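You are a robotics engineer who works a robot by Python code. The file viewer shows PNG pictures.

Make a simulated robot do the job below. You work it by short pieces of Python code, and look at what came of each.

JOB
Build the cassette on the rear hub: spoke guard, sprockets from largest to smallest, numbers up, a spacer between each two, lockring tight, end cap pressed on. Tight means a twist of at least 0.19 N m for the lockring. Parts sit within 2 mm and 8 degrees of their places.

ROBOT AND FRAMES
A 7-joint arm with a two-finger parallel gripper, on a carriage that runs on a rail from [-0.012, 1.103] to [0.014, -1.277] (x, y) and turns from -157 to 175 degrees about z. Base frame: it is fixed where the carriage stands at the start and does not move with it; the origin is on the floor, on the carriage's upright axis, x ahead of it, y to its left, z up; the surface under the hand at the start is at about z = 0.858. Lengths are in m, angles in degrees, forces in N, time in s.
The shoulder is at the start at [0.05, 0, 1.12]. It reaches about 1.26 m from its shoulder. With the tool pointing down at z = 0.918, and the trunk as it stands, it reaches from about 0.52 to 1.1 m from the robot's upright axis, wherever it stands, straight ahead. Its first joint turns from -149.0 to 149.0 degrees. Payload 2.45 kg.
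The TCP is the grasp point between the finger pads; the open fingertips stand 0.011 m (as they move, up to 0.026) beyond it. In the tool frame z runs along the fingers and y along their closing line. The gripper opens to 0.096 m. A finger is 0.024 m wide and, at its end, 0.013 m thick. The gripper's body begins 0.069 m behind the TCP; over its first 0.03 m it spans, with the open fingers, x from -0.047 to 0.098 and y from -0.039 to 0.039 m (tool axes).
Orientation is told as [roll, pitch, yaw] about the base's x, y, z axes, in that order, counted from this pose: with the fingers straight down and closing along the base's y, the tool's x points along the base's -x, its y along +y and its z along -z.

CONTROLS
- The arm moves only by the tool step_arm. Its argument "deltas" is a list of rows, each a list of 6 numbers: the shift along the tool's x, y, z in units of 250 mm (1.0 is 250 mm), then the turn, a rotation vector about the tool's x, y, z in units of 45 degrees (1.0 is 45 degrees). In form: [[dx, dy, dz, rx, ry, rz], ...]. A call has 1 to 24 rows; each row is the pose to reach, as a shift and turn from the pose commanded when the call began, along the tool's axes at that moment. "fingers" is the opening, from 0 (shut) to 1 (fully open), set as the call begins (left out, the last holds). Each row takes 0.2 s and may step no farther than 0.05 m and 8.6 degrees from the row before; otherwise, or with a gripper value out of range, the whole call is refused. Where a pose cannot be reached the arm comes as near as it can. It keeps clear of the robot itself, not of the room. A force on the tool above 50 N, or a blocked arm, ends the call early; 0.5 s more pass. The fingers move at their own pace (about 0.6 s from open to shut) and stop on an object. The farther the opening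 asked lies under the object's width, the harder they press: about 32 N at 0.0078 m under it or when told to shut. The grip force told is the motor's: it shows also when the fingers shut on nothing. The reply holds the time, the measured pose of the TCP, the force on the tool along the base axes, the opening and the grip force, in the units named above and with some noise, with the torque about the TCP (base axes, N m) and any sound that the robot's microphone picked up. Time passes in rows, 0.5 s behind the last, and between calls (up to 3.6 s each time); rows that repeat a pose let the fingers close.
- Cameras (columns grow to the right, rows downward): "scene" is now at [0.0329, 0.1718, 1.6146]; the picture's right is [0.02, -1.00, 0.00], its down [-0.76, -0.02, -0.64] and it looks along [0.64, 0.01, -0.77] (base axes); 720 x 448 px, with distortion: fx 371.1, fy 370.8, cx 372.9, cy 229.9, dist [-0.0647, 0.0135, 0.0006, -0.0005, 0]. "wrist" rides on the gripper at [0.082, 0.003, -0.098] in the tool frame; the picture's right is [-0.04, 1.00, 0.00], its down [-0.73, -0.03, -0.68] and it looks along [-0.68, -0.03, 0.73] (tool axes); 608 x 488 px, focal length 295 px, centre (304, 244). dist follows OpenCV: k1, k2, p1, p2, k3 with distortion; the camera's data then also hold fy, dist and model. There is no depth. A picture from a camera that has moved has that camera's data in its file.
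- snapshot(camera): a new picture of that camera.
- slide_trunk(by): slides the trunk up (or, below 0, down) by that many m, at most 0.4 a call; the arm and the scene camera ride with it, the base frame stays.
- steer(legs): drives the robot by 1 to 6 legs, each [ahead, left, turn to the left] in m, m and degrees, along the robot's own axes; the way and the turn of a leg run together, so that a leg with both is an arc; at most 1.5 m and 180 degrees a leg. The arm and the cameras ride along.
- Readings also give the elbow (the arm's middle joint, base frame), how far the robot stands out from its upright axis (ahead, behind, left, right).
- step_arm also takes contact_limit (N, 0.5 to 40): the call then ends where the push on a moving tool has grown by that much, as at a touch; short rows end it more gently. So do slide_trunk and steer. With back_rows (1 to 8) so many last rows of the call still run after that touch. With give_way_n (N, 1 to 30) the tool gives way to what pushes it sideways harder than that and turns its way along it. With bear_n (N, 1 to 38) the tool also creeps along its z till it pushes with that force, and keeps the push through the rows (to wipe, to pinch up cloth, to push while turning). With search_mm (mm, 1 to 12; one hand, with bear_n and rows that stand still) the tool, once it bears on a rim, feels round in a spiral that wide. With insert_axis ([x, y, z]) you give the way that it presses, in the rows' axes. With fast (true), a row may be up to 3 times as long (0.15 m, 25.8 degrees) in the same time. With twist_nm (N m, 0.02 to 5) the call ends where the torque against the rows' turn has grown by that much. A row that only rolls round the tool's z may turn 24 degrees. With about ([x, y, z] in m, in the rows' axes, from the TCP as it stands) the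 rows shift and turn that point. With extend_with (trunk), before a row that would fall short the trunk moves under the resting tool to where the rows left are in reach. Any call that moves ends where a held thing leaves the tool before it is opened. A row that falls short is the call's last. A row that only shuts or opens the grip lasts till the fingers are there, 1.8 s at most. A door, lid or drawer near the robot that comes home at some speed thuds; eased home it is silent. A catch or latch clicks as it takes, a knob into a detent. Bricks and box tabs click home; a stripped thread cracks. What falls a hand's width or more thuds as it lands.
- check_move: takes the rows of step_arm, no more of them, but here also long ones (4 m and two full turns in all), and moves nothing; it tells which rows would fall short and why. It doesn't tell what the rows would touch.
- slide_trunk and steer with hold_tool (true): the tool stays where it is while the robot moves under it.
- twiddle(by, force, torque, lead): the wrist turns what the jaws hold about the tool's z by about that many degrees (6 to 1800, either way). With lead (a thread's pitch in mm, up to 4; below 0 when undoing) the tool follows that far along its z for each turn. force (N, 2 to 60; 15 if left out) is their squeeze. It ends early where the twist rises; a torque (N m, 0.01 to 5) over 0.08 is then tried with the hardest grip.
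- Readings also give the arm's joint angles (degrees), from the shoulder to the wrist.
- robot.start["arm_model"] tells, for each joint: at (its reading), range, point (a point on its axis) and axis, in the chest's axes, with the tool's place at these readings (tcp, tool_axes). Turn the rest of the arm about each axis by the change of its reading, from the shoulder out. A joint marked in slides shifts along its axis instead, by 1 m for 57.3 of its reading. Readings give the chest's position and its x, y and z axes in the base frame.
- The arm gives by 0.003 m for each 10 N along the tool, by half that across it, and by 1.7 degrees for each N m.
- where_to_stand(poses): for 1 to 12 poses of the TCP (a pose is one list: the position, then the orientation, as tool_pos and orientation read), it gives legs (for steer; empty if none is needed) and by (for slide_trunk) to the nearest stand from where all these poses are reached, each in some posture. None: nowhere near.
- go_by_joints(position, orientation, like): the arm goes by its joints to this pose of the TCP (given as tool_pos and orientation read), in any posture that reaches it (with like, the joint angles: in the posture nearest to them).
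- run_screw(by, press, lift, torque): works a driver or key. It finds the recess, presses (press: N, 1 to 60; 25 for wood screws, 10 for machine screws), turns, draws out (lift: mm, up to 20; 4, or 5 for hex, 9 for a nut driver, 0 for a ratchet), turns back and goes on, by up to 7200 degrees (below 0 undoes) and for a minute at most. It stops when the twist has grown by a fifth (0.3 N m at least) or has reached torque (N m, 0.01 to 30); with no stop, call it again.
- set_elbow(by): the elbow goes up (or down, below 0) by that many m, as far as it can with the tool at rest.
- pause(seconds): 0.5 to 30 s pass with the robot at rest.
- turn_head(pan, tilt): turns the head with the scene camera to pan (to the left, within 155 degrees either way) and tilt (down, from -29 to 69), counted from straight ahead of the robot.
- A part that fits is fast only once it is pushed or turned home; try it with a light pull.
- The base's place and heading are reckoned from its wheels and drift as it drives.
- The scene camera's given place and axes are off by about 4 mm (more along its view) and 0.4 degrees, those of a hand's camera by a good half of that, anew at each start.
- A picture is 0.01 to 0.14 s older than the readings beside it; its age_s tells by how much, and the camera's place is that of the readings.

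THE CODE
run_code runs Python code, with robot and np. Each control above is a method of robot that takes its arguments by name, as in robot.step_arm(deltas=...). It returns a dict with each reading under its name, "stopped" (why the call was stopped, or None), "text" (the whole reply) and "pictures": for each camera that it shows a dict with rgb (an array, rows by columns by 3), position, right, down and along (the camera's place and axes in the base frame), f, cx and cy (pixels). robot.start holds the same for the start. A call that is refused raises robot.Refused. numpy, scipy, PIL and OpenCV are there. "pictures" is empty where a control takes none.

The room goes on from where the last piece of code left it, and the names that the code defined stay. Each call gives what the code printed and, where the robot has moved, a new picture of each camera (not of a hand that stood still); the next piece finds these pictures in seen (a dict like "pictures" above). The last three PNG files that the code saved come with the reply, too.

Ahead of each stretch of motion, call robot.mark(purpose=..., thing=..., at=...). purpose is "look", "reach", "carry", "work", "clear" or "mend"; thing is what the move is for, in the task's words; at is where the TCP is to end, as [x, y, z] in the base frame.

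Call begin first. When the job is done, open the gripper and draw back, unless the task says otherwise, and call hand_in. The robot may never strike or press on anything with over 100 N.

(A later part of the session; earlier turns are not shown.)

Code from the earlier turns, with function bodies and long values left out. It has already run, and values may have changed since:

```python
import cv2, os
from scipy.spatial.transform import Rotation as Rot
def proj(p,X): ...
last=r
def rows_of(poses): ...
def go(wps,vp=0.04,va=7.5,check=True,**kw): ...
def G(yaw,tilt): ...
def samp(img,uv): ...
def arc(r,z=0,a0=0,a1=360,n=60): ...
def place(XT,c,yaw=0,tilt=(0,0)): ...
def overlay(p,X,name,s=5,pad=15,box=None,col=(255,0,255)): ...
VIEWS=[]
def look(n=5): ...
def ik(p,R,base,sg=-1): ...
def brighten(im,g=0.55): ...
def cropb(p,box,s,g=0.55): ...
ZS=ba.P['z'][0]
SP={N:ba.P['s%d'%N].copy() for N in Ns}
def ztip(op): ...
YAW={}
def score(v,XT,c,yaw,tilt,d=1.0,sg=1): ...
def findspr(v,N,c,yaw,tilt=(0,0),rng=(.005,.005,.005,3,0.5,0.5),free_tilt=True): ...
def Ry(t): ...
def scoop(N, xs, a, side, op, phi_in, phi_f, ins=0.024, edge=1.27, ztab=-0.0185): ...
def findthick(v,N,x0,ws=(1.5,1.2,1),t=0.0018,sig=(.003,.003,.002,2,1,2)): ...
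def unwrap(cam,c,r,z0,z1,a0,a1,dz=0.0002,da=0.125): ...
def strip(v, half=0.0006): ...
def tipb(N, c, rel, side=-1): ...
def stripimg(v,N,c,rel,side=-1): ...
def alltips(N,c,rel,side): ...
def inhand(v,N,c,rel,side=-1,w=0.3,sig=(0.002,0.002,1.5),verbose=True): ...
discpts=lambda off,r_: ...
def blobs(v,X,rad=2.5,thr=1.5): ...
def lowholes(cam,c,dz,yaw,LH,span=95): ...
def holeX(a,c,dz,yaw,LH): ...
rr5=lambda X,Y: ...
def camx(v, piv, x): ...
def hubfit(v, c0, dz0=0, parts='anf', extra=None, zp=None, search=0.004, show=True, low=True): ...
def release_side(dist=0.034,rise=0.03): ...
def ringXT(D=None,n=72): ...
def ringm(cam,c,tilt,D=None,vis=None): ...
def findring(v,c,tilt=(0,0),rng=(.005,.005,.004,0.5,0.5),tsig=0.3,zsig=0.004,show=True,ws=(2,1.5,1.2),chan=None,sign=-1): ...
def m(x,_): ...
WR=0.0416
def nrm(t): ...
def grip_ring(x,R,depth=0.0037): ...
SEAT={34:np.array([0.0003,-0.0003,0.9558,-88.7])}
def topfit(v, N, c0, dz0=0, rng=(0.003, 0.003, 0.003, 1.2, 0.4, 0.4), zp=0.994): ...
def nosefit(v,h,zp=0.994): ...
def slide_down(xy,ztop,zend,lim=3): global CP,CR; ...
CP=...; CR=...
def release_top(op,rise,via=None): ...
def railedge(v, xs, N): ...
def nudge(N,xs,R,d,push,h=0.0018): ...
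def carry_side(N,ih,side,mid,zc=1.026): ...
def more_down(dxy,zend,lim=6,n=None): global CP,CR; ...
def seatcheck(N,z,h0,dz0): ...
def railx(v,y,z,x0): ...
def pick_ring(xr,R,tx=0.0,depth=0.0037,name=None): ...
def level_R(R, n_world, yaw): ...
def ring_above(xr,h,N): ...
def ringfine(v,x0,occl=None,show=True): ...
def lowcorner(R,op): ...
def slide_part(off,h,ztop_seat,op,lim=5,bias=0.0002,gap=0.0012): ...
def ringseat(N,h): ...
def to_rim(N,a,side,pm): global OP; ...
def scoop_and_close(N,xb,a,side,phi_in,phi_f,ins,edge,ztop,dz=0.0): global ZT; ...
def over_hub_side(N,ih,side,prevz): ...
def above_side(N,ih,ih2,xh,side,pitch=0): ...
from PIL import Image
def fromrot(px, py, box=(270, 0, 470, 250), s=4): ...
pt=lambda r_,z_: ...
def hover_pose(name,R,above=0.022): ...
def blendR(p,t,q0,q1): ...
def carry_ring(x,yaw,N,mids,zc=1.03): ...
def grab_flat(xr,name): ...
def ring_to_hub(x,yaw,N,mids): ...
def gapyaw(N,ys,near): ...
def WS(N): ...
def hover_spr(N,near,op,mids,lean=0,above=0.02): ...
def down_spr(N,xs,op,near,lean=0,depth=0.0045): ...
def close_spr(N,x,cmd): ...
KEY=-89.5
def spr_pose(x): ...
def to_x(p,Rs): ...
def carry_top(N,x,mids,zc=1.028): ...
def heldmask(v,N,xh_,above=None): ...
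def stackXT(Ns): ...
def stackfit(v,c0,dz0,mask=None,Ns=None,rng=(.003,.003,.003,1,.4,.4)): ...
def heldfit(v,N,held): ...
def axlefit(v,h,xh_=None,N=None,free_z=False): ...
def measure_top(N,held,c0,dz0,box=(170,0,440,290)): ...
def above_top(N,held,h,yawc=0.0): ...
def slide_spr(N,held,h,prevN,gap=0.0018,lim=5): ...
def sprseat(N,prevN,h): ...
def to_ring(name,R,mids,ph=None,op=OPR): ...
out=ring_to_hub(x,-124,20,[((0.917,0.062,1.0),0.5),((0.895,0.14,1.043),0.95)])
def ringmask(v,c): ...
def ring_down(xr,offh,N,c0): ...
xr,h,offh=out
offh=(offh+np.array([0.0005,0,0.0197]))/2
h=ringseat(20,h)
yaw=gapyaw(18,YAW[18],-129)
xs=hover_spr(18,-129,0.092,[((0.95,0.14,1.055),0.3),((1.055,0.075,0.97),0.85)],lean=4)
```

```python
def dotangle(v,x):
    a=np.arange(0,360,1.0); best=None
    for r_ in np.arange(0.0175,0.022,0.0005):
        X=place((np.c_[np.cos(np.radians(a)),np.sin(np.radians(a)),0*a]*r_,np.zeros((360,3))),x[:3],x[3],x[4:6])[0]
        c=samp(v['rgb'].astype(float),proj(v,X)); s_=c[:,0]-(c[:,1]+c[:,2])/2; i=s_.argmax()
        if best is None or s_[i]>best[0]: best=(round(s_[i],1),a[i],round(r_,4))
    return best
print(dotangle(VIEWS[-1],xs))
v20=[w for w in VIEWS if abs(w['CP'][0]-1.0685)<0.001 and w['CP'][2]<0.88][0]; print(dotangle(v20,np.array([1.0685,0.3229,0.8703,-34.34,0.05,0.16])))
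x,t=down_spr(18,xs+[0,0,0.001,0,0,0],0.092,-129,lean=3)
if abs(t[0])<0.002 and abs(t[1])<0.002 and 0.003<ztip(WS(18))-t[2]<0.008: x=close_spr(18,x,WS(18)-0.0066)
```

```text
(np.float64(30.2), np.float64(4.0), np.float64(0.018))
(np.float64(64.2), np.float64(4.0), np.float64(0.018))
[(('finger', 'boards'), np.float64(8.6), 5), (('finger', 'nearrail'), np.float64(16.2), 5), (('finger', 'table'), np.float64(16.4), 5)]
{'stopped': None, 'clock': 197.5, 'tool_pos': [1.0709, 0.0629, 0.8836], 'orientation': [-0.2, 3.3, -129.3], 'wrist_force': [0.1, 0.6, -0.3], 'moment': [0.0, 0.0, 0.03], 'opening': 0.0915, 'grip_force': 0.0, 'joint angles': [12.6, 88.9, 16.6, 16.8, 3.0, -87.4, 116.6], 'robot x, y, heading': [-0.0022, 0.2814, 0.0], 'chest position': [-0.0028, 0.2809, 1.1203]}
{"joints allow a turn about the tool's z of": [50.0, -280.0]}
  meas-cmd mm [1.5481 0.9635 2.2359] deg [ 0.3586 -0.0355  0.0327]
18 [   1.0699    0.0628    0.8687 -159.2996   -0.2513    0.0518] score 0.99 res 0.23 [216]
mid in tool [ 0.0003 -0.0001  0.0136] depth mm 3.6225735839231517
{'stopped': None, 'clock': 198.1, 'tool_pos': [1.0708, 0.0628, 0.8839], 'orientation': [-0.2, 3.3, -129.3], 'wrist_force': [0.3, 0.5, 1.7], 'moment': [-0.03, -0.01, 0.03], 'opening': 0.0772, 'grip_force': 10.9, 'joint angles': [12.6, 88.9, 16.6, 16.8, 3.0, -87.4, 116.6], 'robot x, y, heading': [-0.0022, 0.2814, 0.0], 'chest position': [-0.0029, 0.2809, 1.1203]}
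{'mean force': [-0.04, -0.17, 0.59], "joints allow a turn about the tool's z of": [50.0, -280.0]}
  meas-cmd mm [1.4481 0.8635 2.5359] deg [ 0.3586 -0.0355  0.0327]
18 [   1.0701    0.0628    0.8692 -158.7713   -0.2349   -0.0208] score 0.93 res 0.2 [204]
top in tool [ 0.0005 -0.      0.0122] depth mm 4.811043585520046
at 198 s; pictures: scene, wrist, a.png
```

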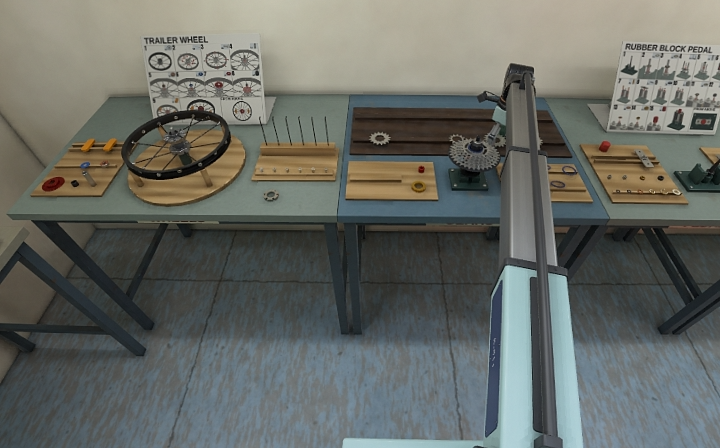

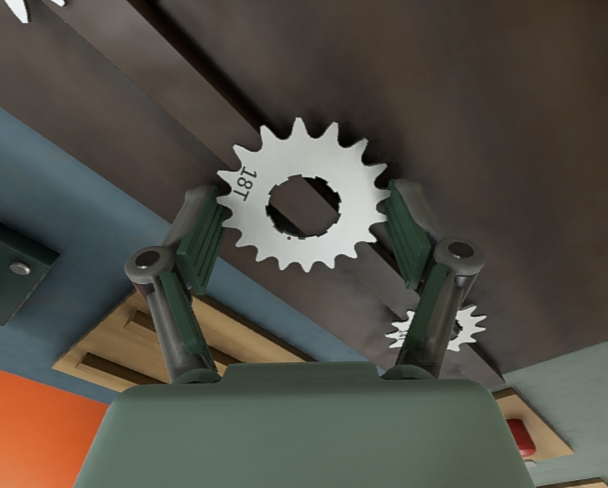

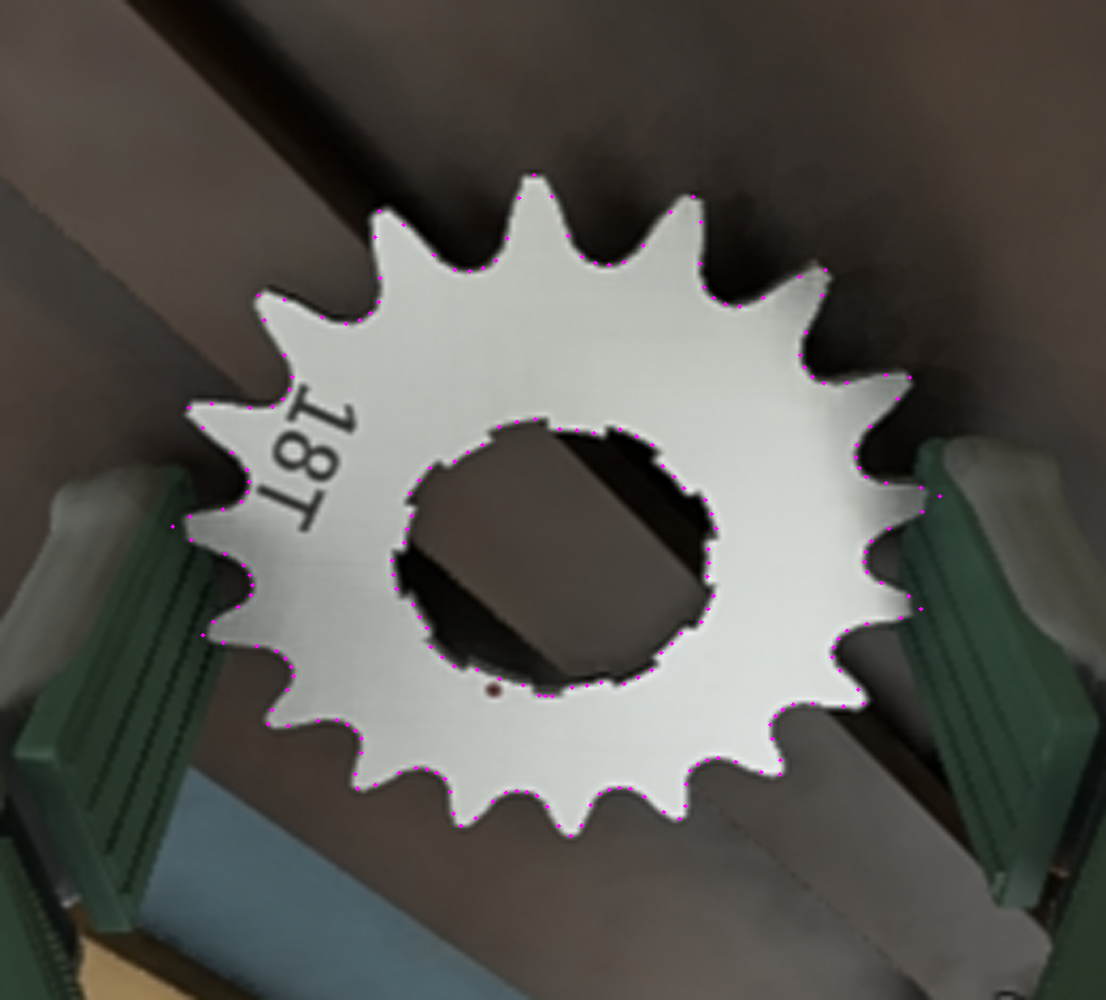

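```python
held=carry_top(18,x,[((1.0,0.11,1.01),0.5),((0.92,0.16,1.04),0.92)])
if held: h,xk,x0=measure_top(18,held,[0.8855,0.181],0)
```

```text
13 [(('held', 'axle'), np.float64(20.5), 9.3), (('finger', 'axle'), np.float64(27.0), 9.7), (('finger', 'hub'), np.float64(30.3), 11), (('held', 'hub'), np.float64(32.9), 8)] [ -0.1652   3.1685 -60.0594]
{'stopped': None, 'clock': 201.2, 'tool_pos': [0.8867, 0.1807, 1.0375], 'orientation': [0.1, 3.0, -60.3], 'wrist_force': [-0.2, -0.5, -0.2], 'moment': [-0.01, -0.02, -0.02], 'opening': 0.0772, 'grip_force': 12.6, 'joint angles': [7.3, 99.0, 11.5, 11.6, 2.5, -100.7, 53.3], 'robot x, y, heading': [-0.0022, 0.2813, 0.0], 'chest position': [-0.0028, 0.2808, 1.1203]}
{"joints allow a turn about the tool's z of": [120.0, -220.0]}
  meas-cmd mm [ 0.0537  0.2141 -2.6655] deg [-0.0145 -0.3136 -0.2549]
held [  0.8861   0.1814   1.0276 -89.4487  -0.0813  -0.1935] 0.16 [202] shift in tool mm [-0.1994  0.013   0.3533] deg [ 0.0513 -0.0813 -0.1935]
stack [ 0.8855  0.1802  0.0006 -0.0031  0.2751  0.3937] 0.37 0.26 [582]
axle [0.8856 0.18   0.0006] 0.37 [47]
d mm [-0.4747 -1.391 ] yaw err 0.3424632068794864
at 201 s; pictures: scene, wrist, a.png
```

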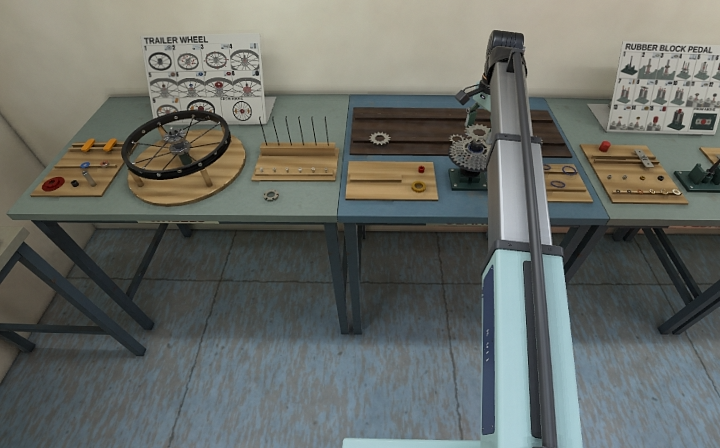

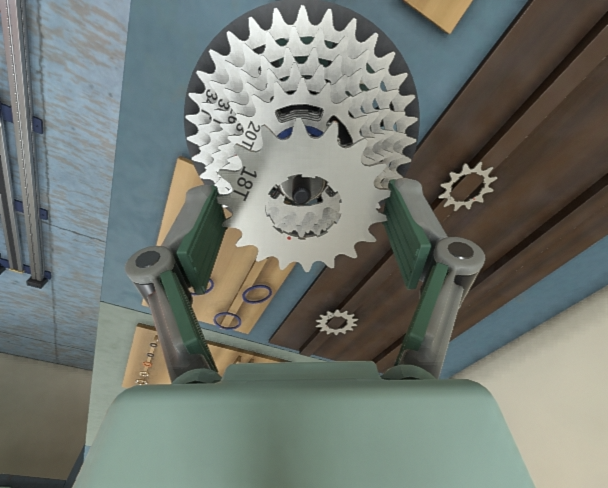

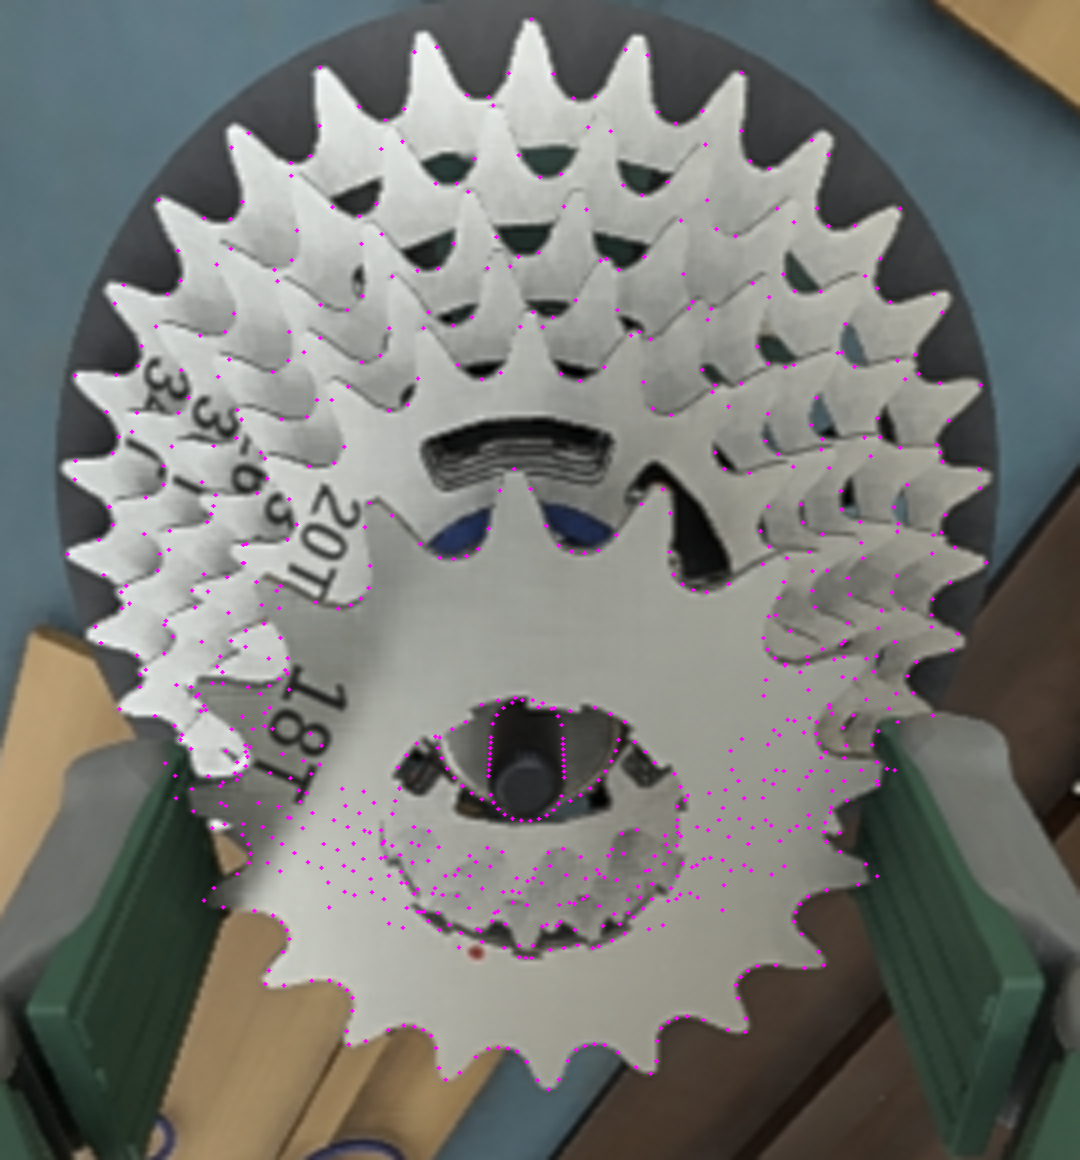

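```python
def spr_down(N,prevN,held,c0,yawc=0.0):
    h,xk,x0=above_top(N,held,np.r_[c0,0.0],yawc)
    off=CR.T@((xk[:3]+x0[:3])/2-CP); d=h[:2]-(CP+CR@off)[:2]
    if np.linalg.norm(d)>0.0035 or abs(KEY+h[5]-xk[3])>1.0: return h,None
    r,zend=slide_spr(N,(off,held[1]),h,prevN); print(CP,zend); return h,r
h,r=spr_down(18,20,held,np.array([0.8852,0.1803]),0.15)
```

```text
{'stopped': None, 'clock': 202.5, 'tool_pos': [0.8868, 0.1791, 1.0085], 'orientation': [0.0, 2.9, -59.8], 'wrist_force': [-0.7, -0.6, -0.8], 'moment': [-0.01, -0.01, 0.03], 'opening': 0.0772, 'grip_force': 12.9, 'joint angles': [7.5, 97.1, 11.3, 11.5, 2.5, -98.8, 52.6], 'robot x, y, heading': [-0.0022, 0.2814, 0.0], 'chest position': [-0.0028, 0.2809, 1.1203]}
{"joints allow a turn about the tool's z of": [120.0, -220.0]}
  meas-cmd mm [ 0.951  -0.1876 -1.4655] deg [-0.1494 -0.2776  0.1006]
held [  0.8854   0.18     0.9972 -89.3209  -0.1293  -0.1345] 0.18 [200] shift in tool mm [-0.3757 -0.0008  0.5425] deg [ 0.0291 -0.1293 -0.1345]
stack [ 0.8858  0.1808 -0.0002 -0.1515  0.0414  0.0334] 0.33 0.28 [537]
axle [ 0.8858  0.1809 -0.0002] 0.23 [53]
d mm [0.5485 0.7433] yaw err -0.14573289388965804
{'stopped': None, 'clock': 204.2, 'tool_pos': [0.8882, 0.1803, 0.9939], 'orientation': [0.0, 2.9, -59.8], 'wrist_force': [-0.2, -3.1, 0.5], 'moment': [-0.05, -0.03, -0.01], 'opening': 0.0772, 'grip_force': 11.8, 'joint angles': [7.4, 96.1, 11.3, 11.5, 2.4, -97.8, 52.7], 'robot x, y, heading': [-0.0022, 0.2813, 0.0], 'chest position': [-0.0029, 0.2806, 1.1203]}
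{"joints allow a turn about the tool's z of": [120.0, -220.0]}
  meas-cmd mm [1.8025 0.2691 0.6715] deg [-0.1494 -0.2776  0.1006]
[0.8864 0.18   0.9932] 0.9932284582148714
at 204 s; pictures: scene, wrist, a.png
```

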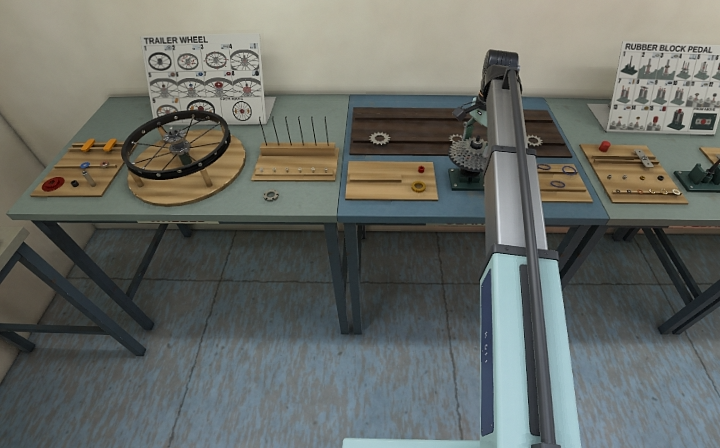

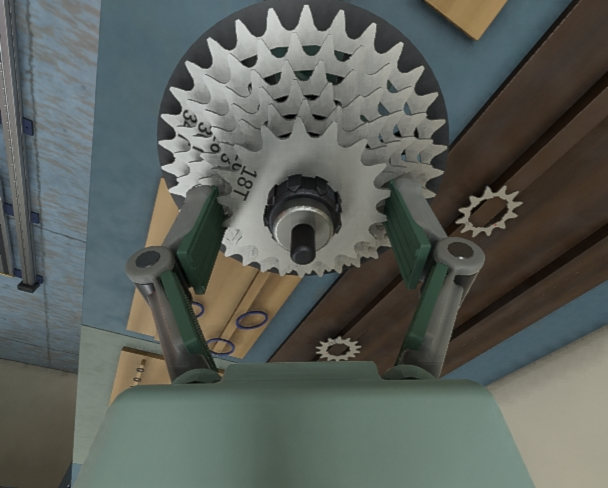

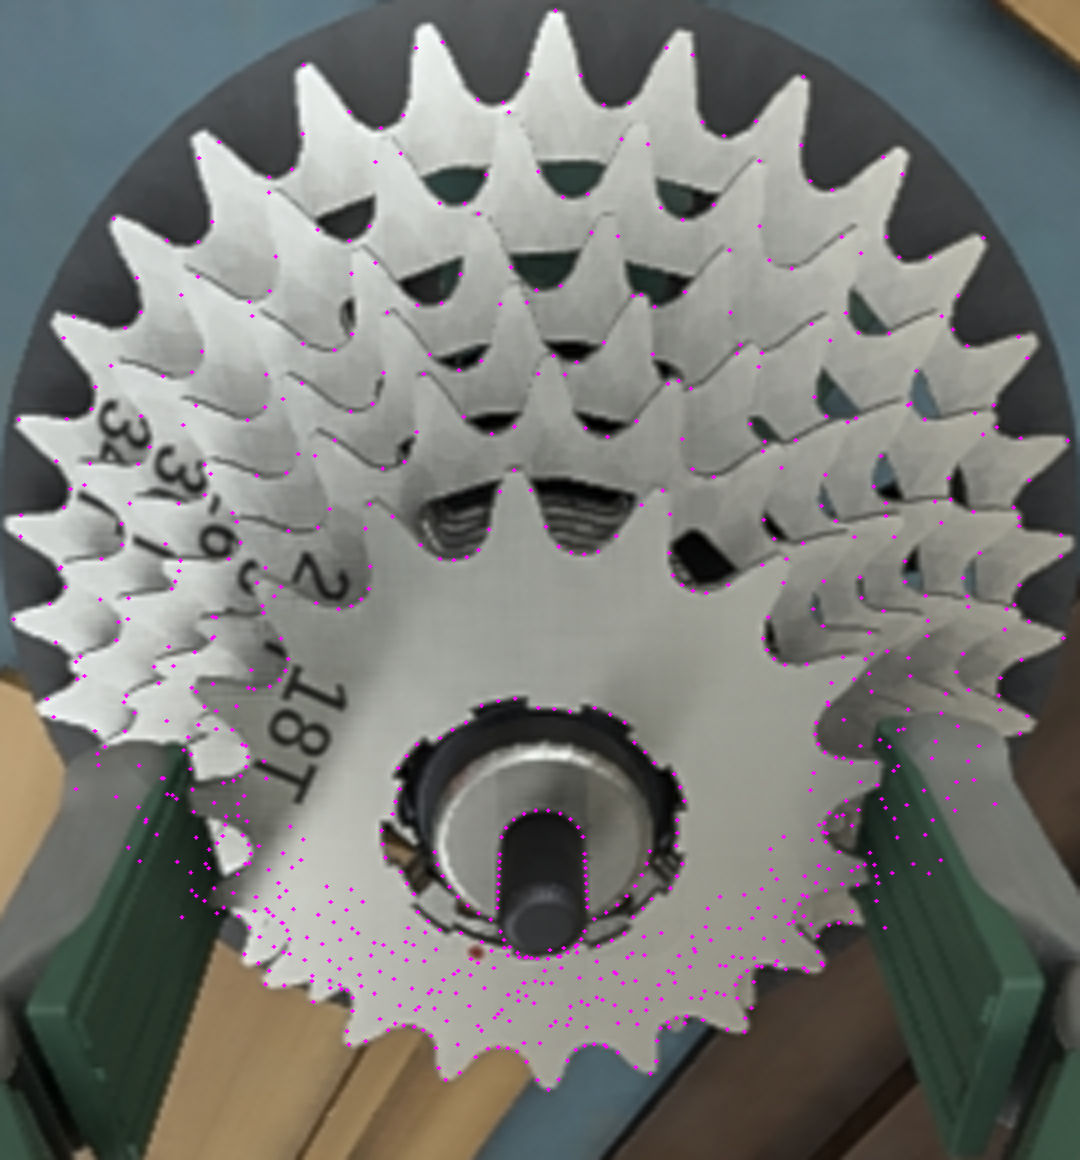

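```python
r=release_top(0.088,0.052); h=sprseat(18,20,h)
```

```text
{'stopped': None, 'clock': 206.2, 'tool_pos': [0.8875, 0.1796, 1.0461], 'orientation': [-0.1, 2.9, -59.8], 'wrist_force': [0.5, -0.6, 0.0], 'moment': [0.02, -0.01, 0.0], 'opening': 0.0882, 'grip_force': 0.1, 'joint angles': [7.4, 99.5, 11.5, 11.7, 2.4, -101.3, 52.8], 'robot x, y, heading': [-0.0022, 0.2814, 0.0], 'chest position': [-0.0029, 0.2809, 1.1203]}
{"joints allow a turn about the tool's z of": [120.0, -220.0]}
  meas-cmd mm [ 1.1025 -0.4309  0.8715] deg [-0.1995 -0.1912  0.1059]
stack [ 0.8854  0.1813 -0.001  -0.0063  0.1732  0.0046] 0.48 0.25 [822]
18 [  0.8853   0.1811   0.9758 -88.2603   0.2019   0.0558] score 0.52 res 0.16 [199]
seat [  0.       0.       0.9768 -88.2649] expected 0.9773249257726231 off mm [-0.0862 -0.2274] tilt [ 0.2082 -0.1174]
at 206 s; pictures: scene, wrist, a.png
```

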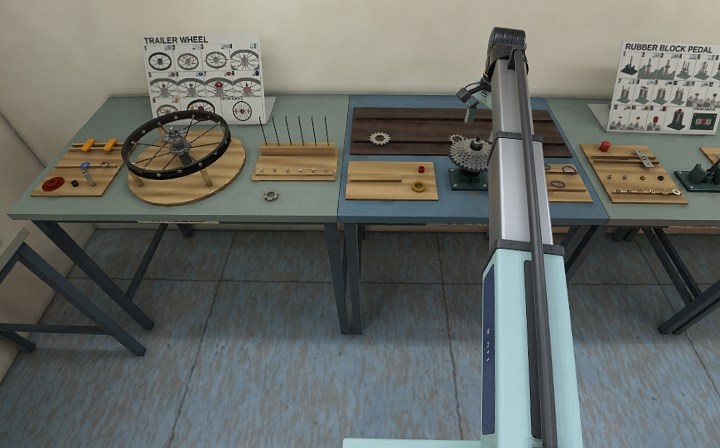

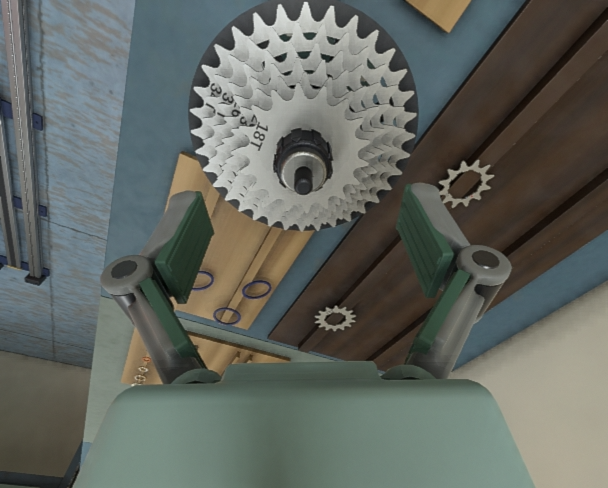

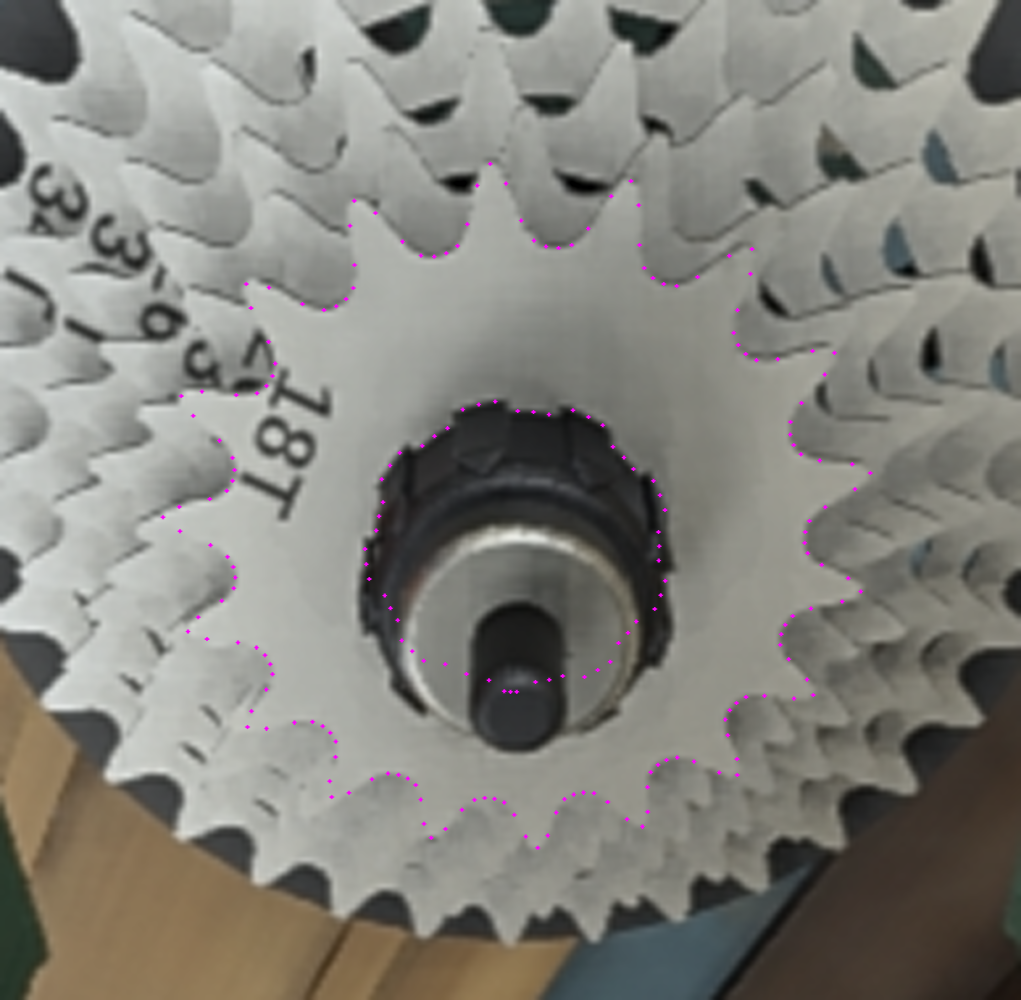

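```python
SEAT[18][2]=0.9772
xr=to_ring('A4',G(-60,0),[((0.892,0.12,1.055),0.2),((0.918,-0.10,0.975),0.85)])
```

```text
11 [(('finger', 'axle'), np.float64(17.3), 1), (('finger', 'A4'), np.float64(20.4), 11), (('finger', 'hub'), np.float64(23.5), 0), (('finger', 'railA'), np.float64(25.1), 11), (('finger', 'boards'), np.float64(32.2), 11)]
{'stopped': None, 'clock': 208.8, 'tool_pos': [0.9262, -0.141, 0.9171], 'orientation': [0.0, 0.3, -59.9], 'wrist_force': [0.2, 0.0, 0.3], 'moment': [0.01, -0.02, -0.02], 'opening': 0.0544, 'grip_force': 0.0, 'joint angles': [25.7, 90.8, 14.7, 14.8, 0.3, -91.0, 34.2], 'robot x, y, heading': [-0.0022, 0.2814, 0.0], 'chest position': [-0.0028, 0.2809, 1.1203]}
{"joints allow a turn about the tool's z of": [130.0, -200.0]}
  meas-cmd mm [3.09   0.2405 1.8668] deg [0.2597 0.1502 0.1   ]
ring [ 0.9231 -0.144   0.867  -0.5991 -0.0086] 0.08 [144]
at 209 s; pictures: scene, wrist, a.png
```

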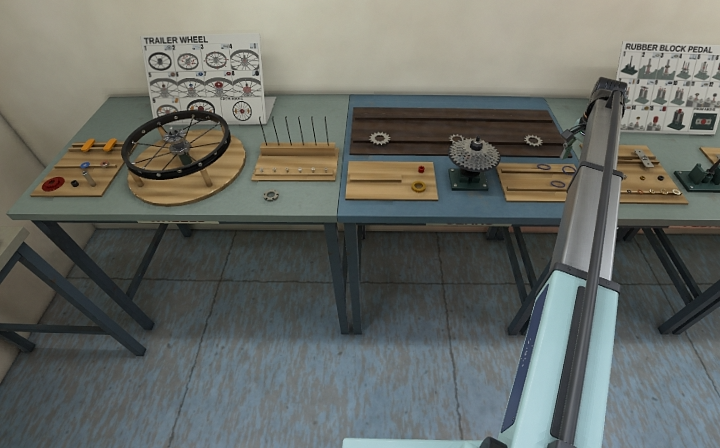

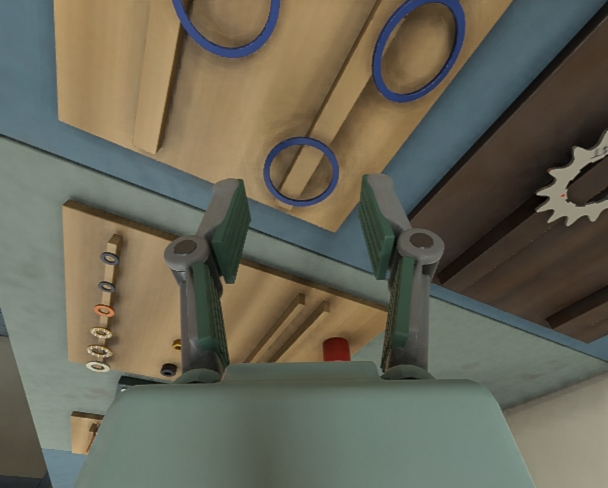

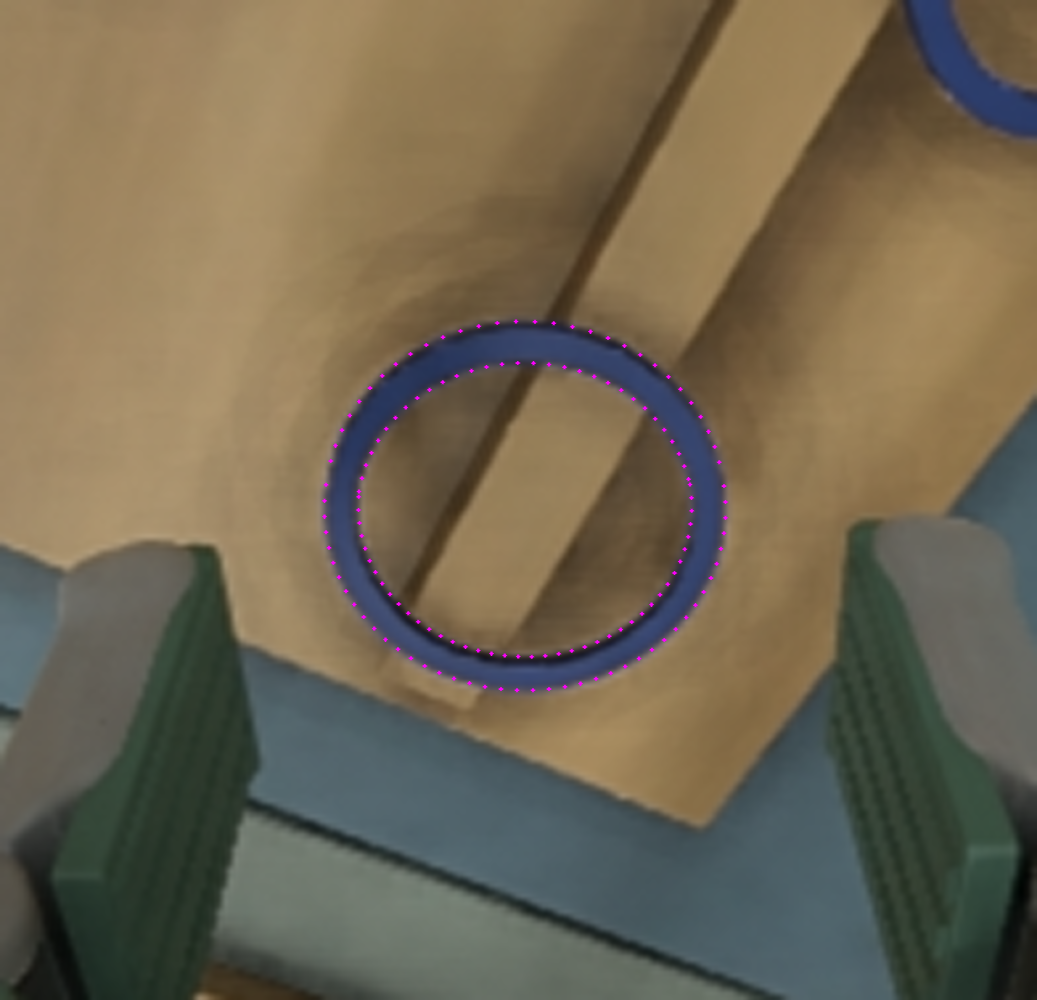

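```python
x=grab_flat(xr,'A4')
```

```text
[(('finger', 'boards'), np.float64(4.3), 6), (('finger', 'railA'), np.float64(10.5), 4.7), (('finger', 'table'), np.float64(12.0), 6)]
{'stopped': None, 'clock': 210.6, 'tool_pos': [0.9253, -0.1436, 0.8876], 'orientation': [0.0, 0.3, -59.9], 'wrist_force': [0.3, 0.4, 0.5], 'moment': [0.01, 0.03, 0.0], 'opening': 0.0544, 'grip_force': 0.1, 'joint angles': [25.8, 89.1, 14.7, 14.9, 0.3, -89.3, 34.1], 'robot x, y, heading': [-0.0022, 0.2814, 0.0], 'chest position': [-0.0029, 0.2809, 1.1203]}
{"joints allow a turn about the tool's z of": [130.0, -200.0]}
  meas-cmd mm [2.1655 0.3714 0.2778] deg [0.2597 0.1502 0.1   ]
{'stopped': None, 'clock': 211.2, 'tool_pos': [0.9253, -0.1436, 0.8875], 'orientation': [0.0, 0.3, -59.9], 'wrist_force': [0.0, 0.1, 0.4], 'moment': [0.02, 0.0, -0.01], 'opening': 0.04, 'grip_force': 10.6, 'joint angles': [25.8, 89.1, 14.7, 14.9, 0.3, -89.2, 34.1], 'robot x, y, heading': [-0.0022, 0.2814, 0.0], 'chest position': [-0.0028, 0.2808, 1.1203]}
{'mean force': [-0.03, 0.19, 0.13], "joints allow a turn about the tool's z of": [130.0, -200.0]}
  meas-cmd mm [2.1655 0.3714 0.1778] deg [0.2597 0.1502 0.1   ]
ring [ 0.9225 -0.1431  0.8692  0.0309  0.127 ] 0.1 [119]
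tool [ 0.0011 -0.0001  0.0181]
at 211 s; pictures: scene, wrist, a.png
```

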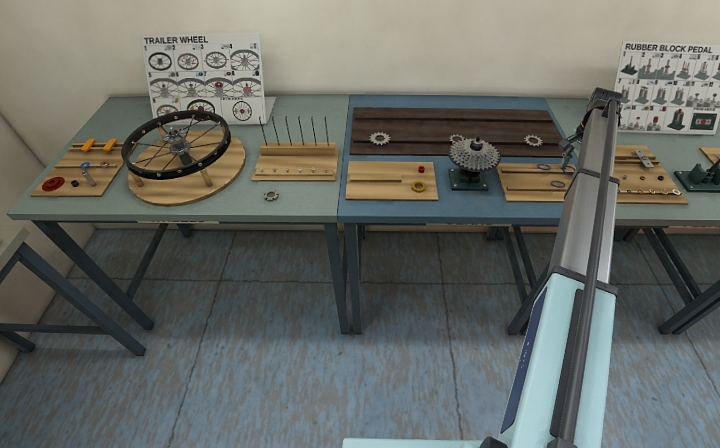

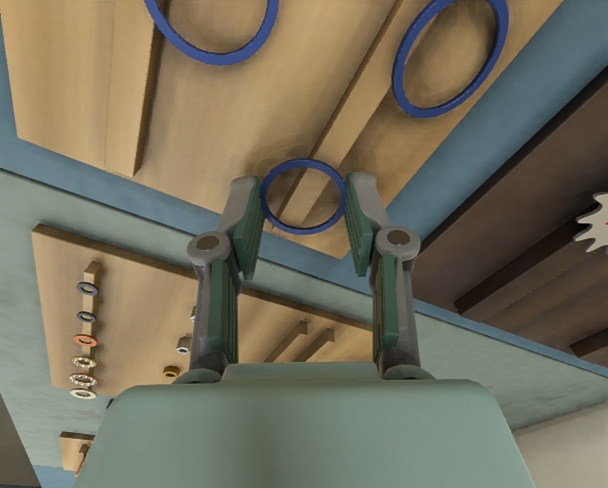

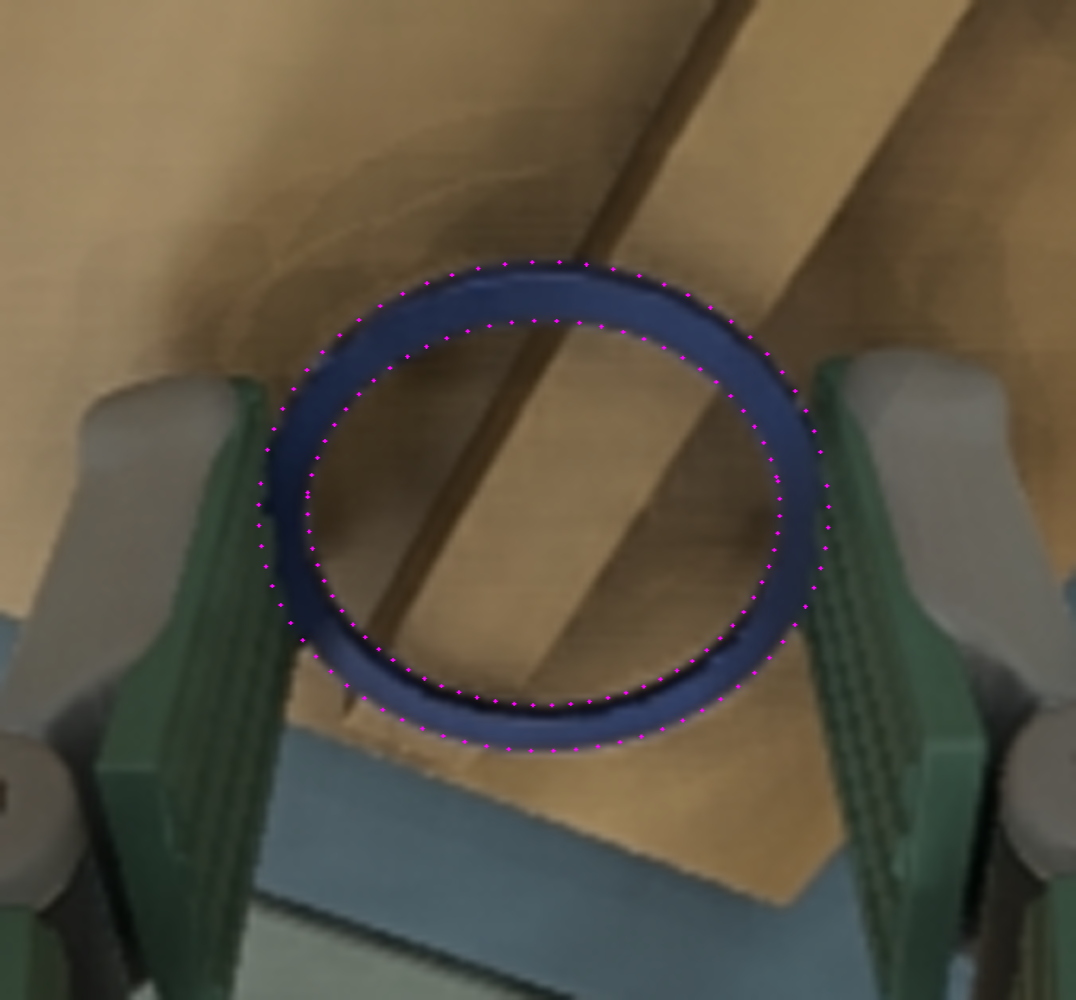

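```python
off0=CR.T@(x[:3]-CP)
out=ring_to_hub(x,-56,18,[((0.905,0.02,1.015),0.6),((0.89,0.14,1.044),0.95)])
```

```text
12 [(('finger', 'axle'), np.float64(15.4), 9.3), (('finger', 'hub'), np.float64(23.5), 10), (('finger', 'railA'), np.float64(44.1), 0), (('finger', 'A3'), np.float64(46.1), 0)]
{'stopped': None, 'clock': 214.1, 'tool_pos': [0.8868, 0.1828, 1.049], 'orientation': [0.3, 0.1, -56.2], 'wrist_force': [0.0, -0.3, 0.4], 'moment': [0.0, -0.01, -0.02], 'opening': 0.04, 'grip_force': 10.0, 'joint angles': [6.7, 99.8, 11.3, 11.5, 0.2, -99.6, 49.4], 'robot x, y, heading': [-0.0022, 0.2813, 0.0], 'chest position': [-0.0029, 0.2808, 1.1203]}
{"joints allow a turn about the tool's z of": [120.0, -220.0]}
  meas-cmd mm [0.1691 1.8089 0.9161] deg [ 0.2725 -0.0644 -0.1999]
ring [0.8859 0.182  1.0303 0.1761 0.1788] 0.16 [118]
fine [ 0.886   0.1818  1.0302 -0.0185 -0.1384 -0.0001  0.0004] 0.11 [118] tool [ 0.0011 -0.0001  0.0181]
18 [  0.8862   0.1799   0.9751 -88.0992   0.0553  -0.1568] score 0.51 res 0.13 [178]
hub [ 0.8862  0.1799 -0.0021  0.0553 -0.1568  0.1657]
at 214 s; pictures: scene, wrist, a.png
```

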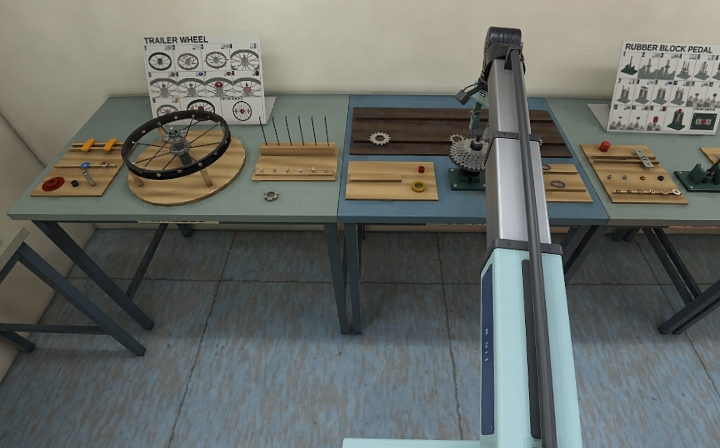

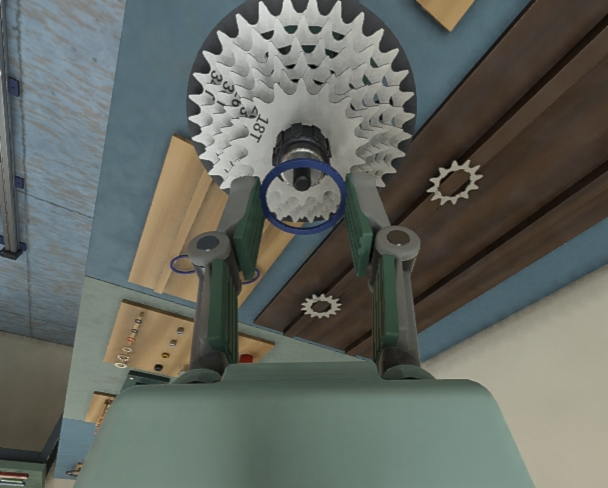

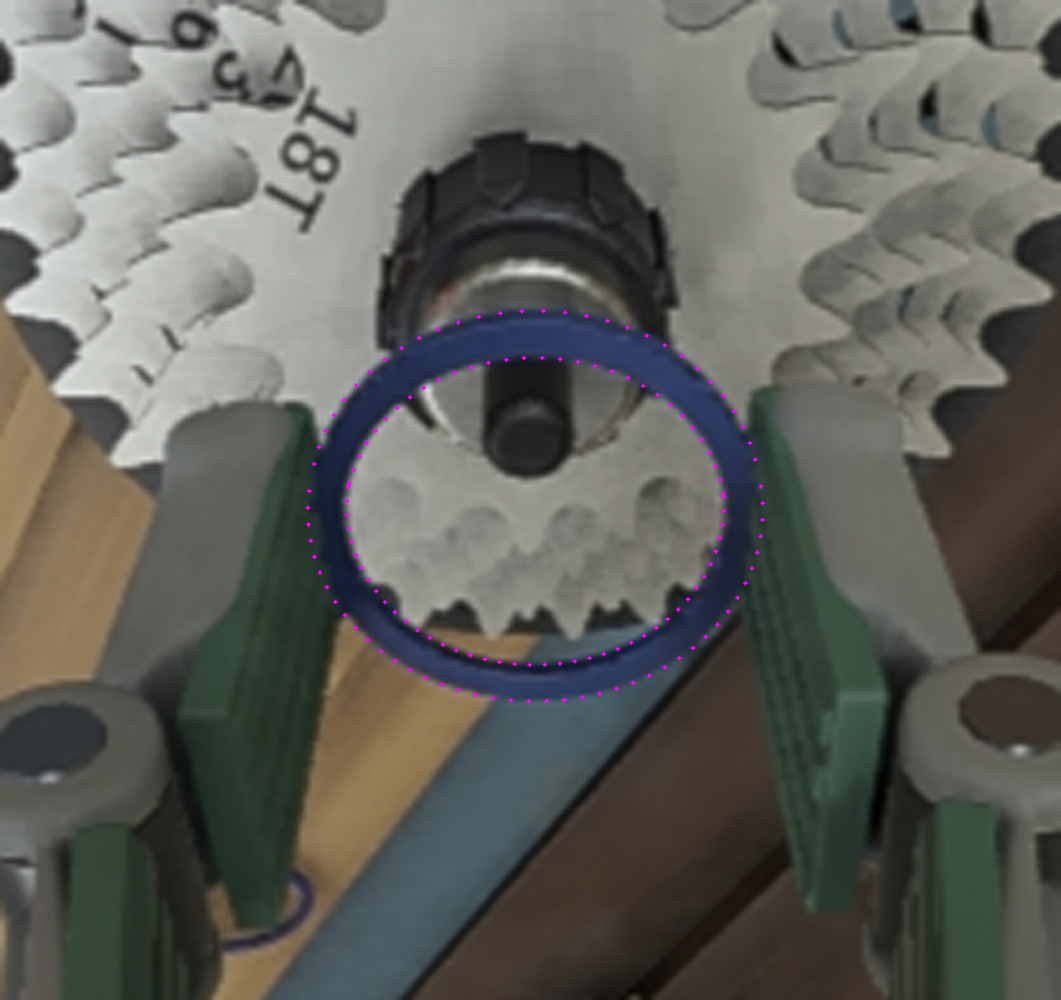

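```python
xr,h,offh=out; offh=(offh+off0)/2
h,r=ring_down(xr,offh,18,np.array([0.8857,0.1803]))
```

```text
{'stopped': None, 'clock': 215.3, 'tool_pos': [0.8873, 0.1798, 1.0161], 'orientation': [0.3, 0.1, -56.2], 'wrist_force': [0.1, 0.0, 0.4], 'moment': [-0.01, 0.04, -0.05], 'opening': 0.04, 'grip_force': 9.8, 'joint angles': [6.9, 97.6, 11.2, 11.4, 0.3, -97.4, 49.3], 'robot x, y, heading': [-0.0022, 0.2814, 0.0], 'chest position': [-0.0028, 0.2808, 1.1203]}
{"joints allow a turn about the tool's z of": [120.0, -220.0]}
  meas-cmd mm [0.9852 0.3195 1.093 ] deg [ 0.2725 -0.0644 -0.1999]
stack [ 0.8855  0.18   -0.0024 -0.3147 -0.0924  0.2629] 0.4 0.28 [794]
axle [ 0.8855  0.1801 -0.0024] 0.18 [54]
d mm [-0.2214 -0.2463]
{'stopped': "stopped in row 6: the force on the tool changed by as much as was asked; the commanded pose now lies on the row's line, as far along as the tool got", 'clock': 217.3, 'tool_pos': [0.8878, 0.1799, 1.0053], 'orientation': [0.3, 0.0, -56.2], 'wrist_force': [1.2, 0.1, -2.9], 'moment': [-0.02, -0.01, 0.0], 'opening': 0.0387, 'grip_force': 6.4, 'joint angles': [6.9, 96.8, 11.2, 11.3, 0.2, -96.6, 49.2], 'robot x, y, heading': [-0.0022, 0.2813, 0.0], 'chest position': [-0.0026, 0.2809, 1.1202]}
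{"joints allow a turn about the tool's z of": [120.0, -220.0], 'stopped in row 6': "the force on the tool changed by as much as was asked; the commanded pose now lies on the row's line, as far along as the tool got"}
  meas-cmd mm [1.7066 0.6657 3.9751] deg [ 0.1895 -0.1202 -0.1998]
[0.8861 0.1792 1.0053] 1.0013248643657264
at 217 s; pictures: scene, wrist, a.png
```

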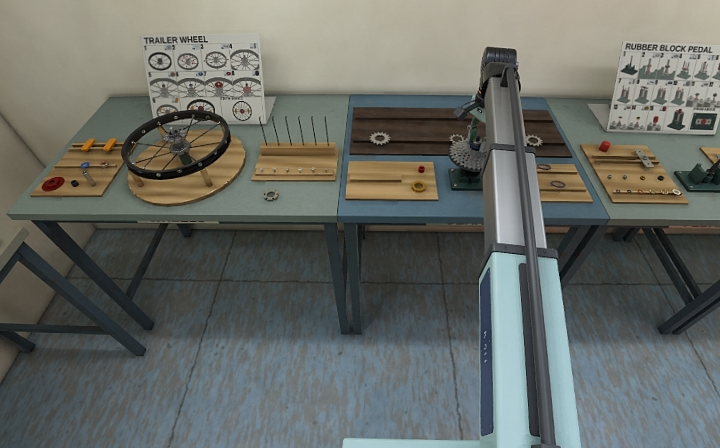

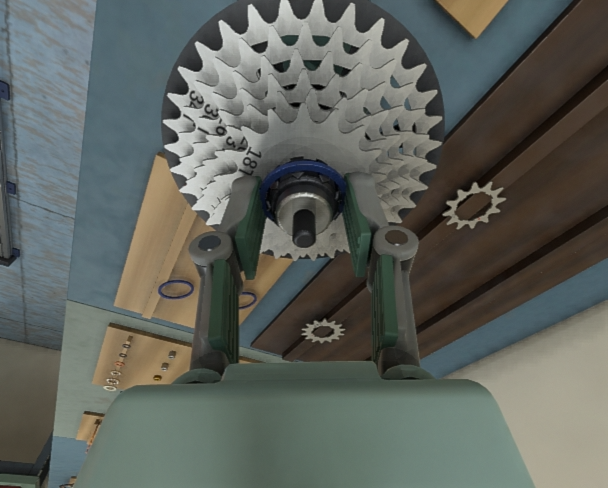

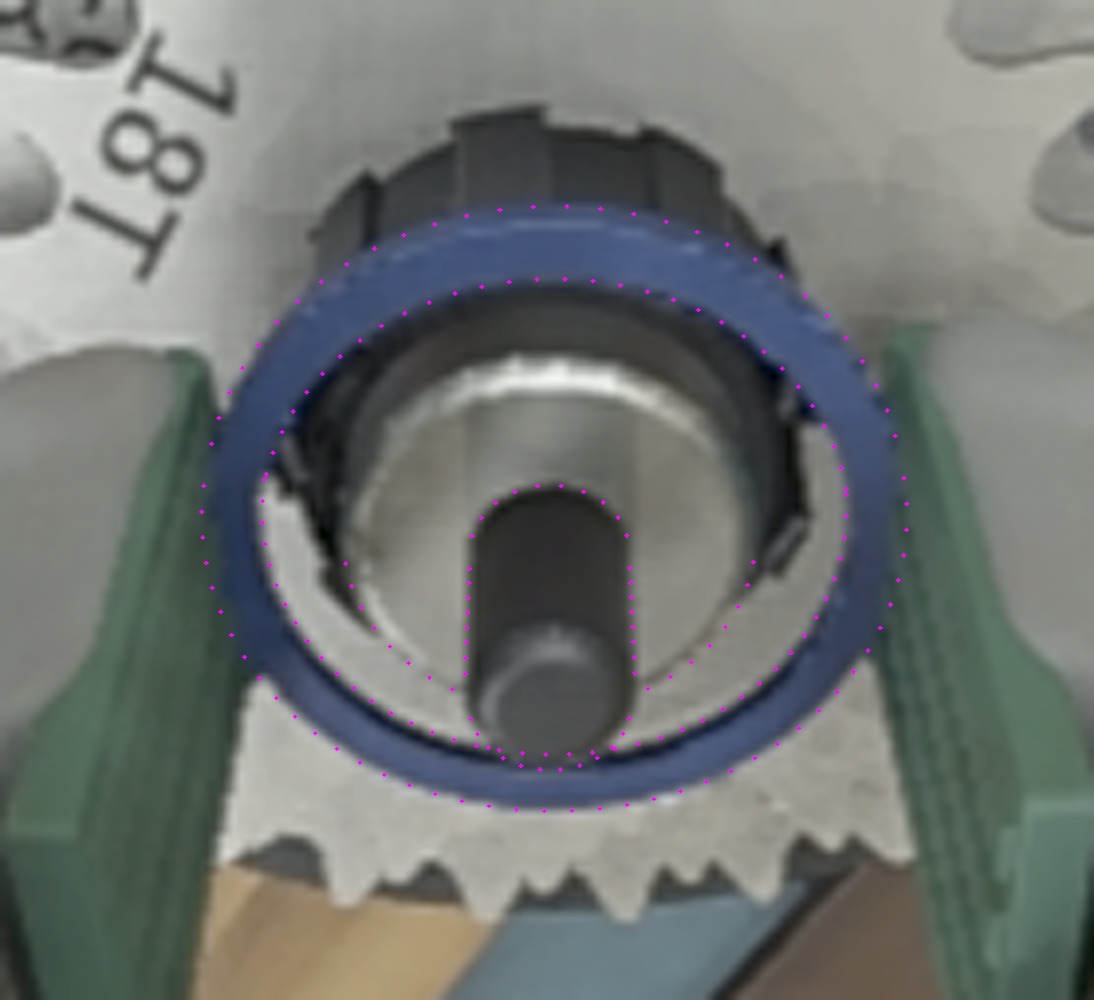

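```python
v=look(); c=CP+CR@offh; h=stackfit(v,h[:2],-0.002,ringmask(v,c)); ha=axlefit(v,h)
xr=findring(v,c+[0,0,0.001],(0,0),rng=(.002,.002,.004,14,14),tsig=20,chan=[-1,0,1],sign=1); print('ring-hub mm',(xr[:2]-ha[:2])*1000,'z',xr[2]-h[2],'tool',CR.T@(xr[:3]-CP),offh, 'tilt in tool',CR.T@nrm(xr[3:]))
Image.fromarray(brighten(overlay(v,np.vstack([ringm(v,xr[:3],xr[3:])[0]]),None,None,pad=25),0.7)).save('a.png')
Image.fromarray(brighten(overlay(v,np.vstack([ringm(v,xr[:3],xr[3:])[0]]),None,None,pad=25,col=(0,0,0)),0.7)).save('b.png') if False else None
Image.fromarray(cropb(v,(240,135,370,260),9,0.6)).save('b.png')
```

```text
stack [ 0.8855  0.1804  0.0005 -0.2563 -0.0299  0.2311] 0.39 0.28 [813]
axle [0.8854 0.1807 0.0005] 0.22 [54]
ring [0.8846 0.182  0.9922 3.6196 2.6915] 0.15 [53]
ring-hub mm [-0.716   1.2717] z 0.9917179040084113 tool [0.0031 0.0003 0.0131] [ 0.0011 -0.0001  0.018 ] tilt in tool [-0.0801  0.0053 -0.9968]
at 217 s; pictures: a.png, b.png
```

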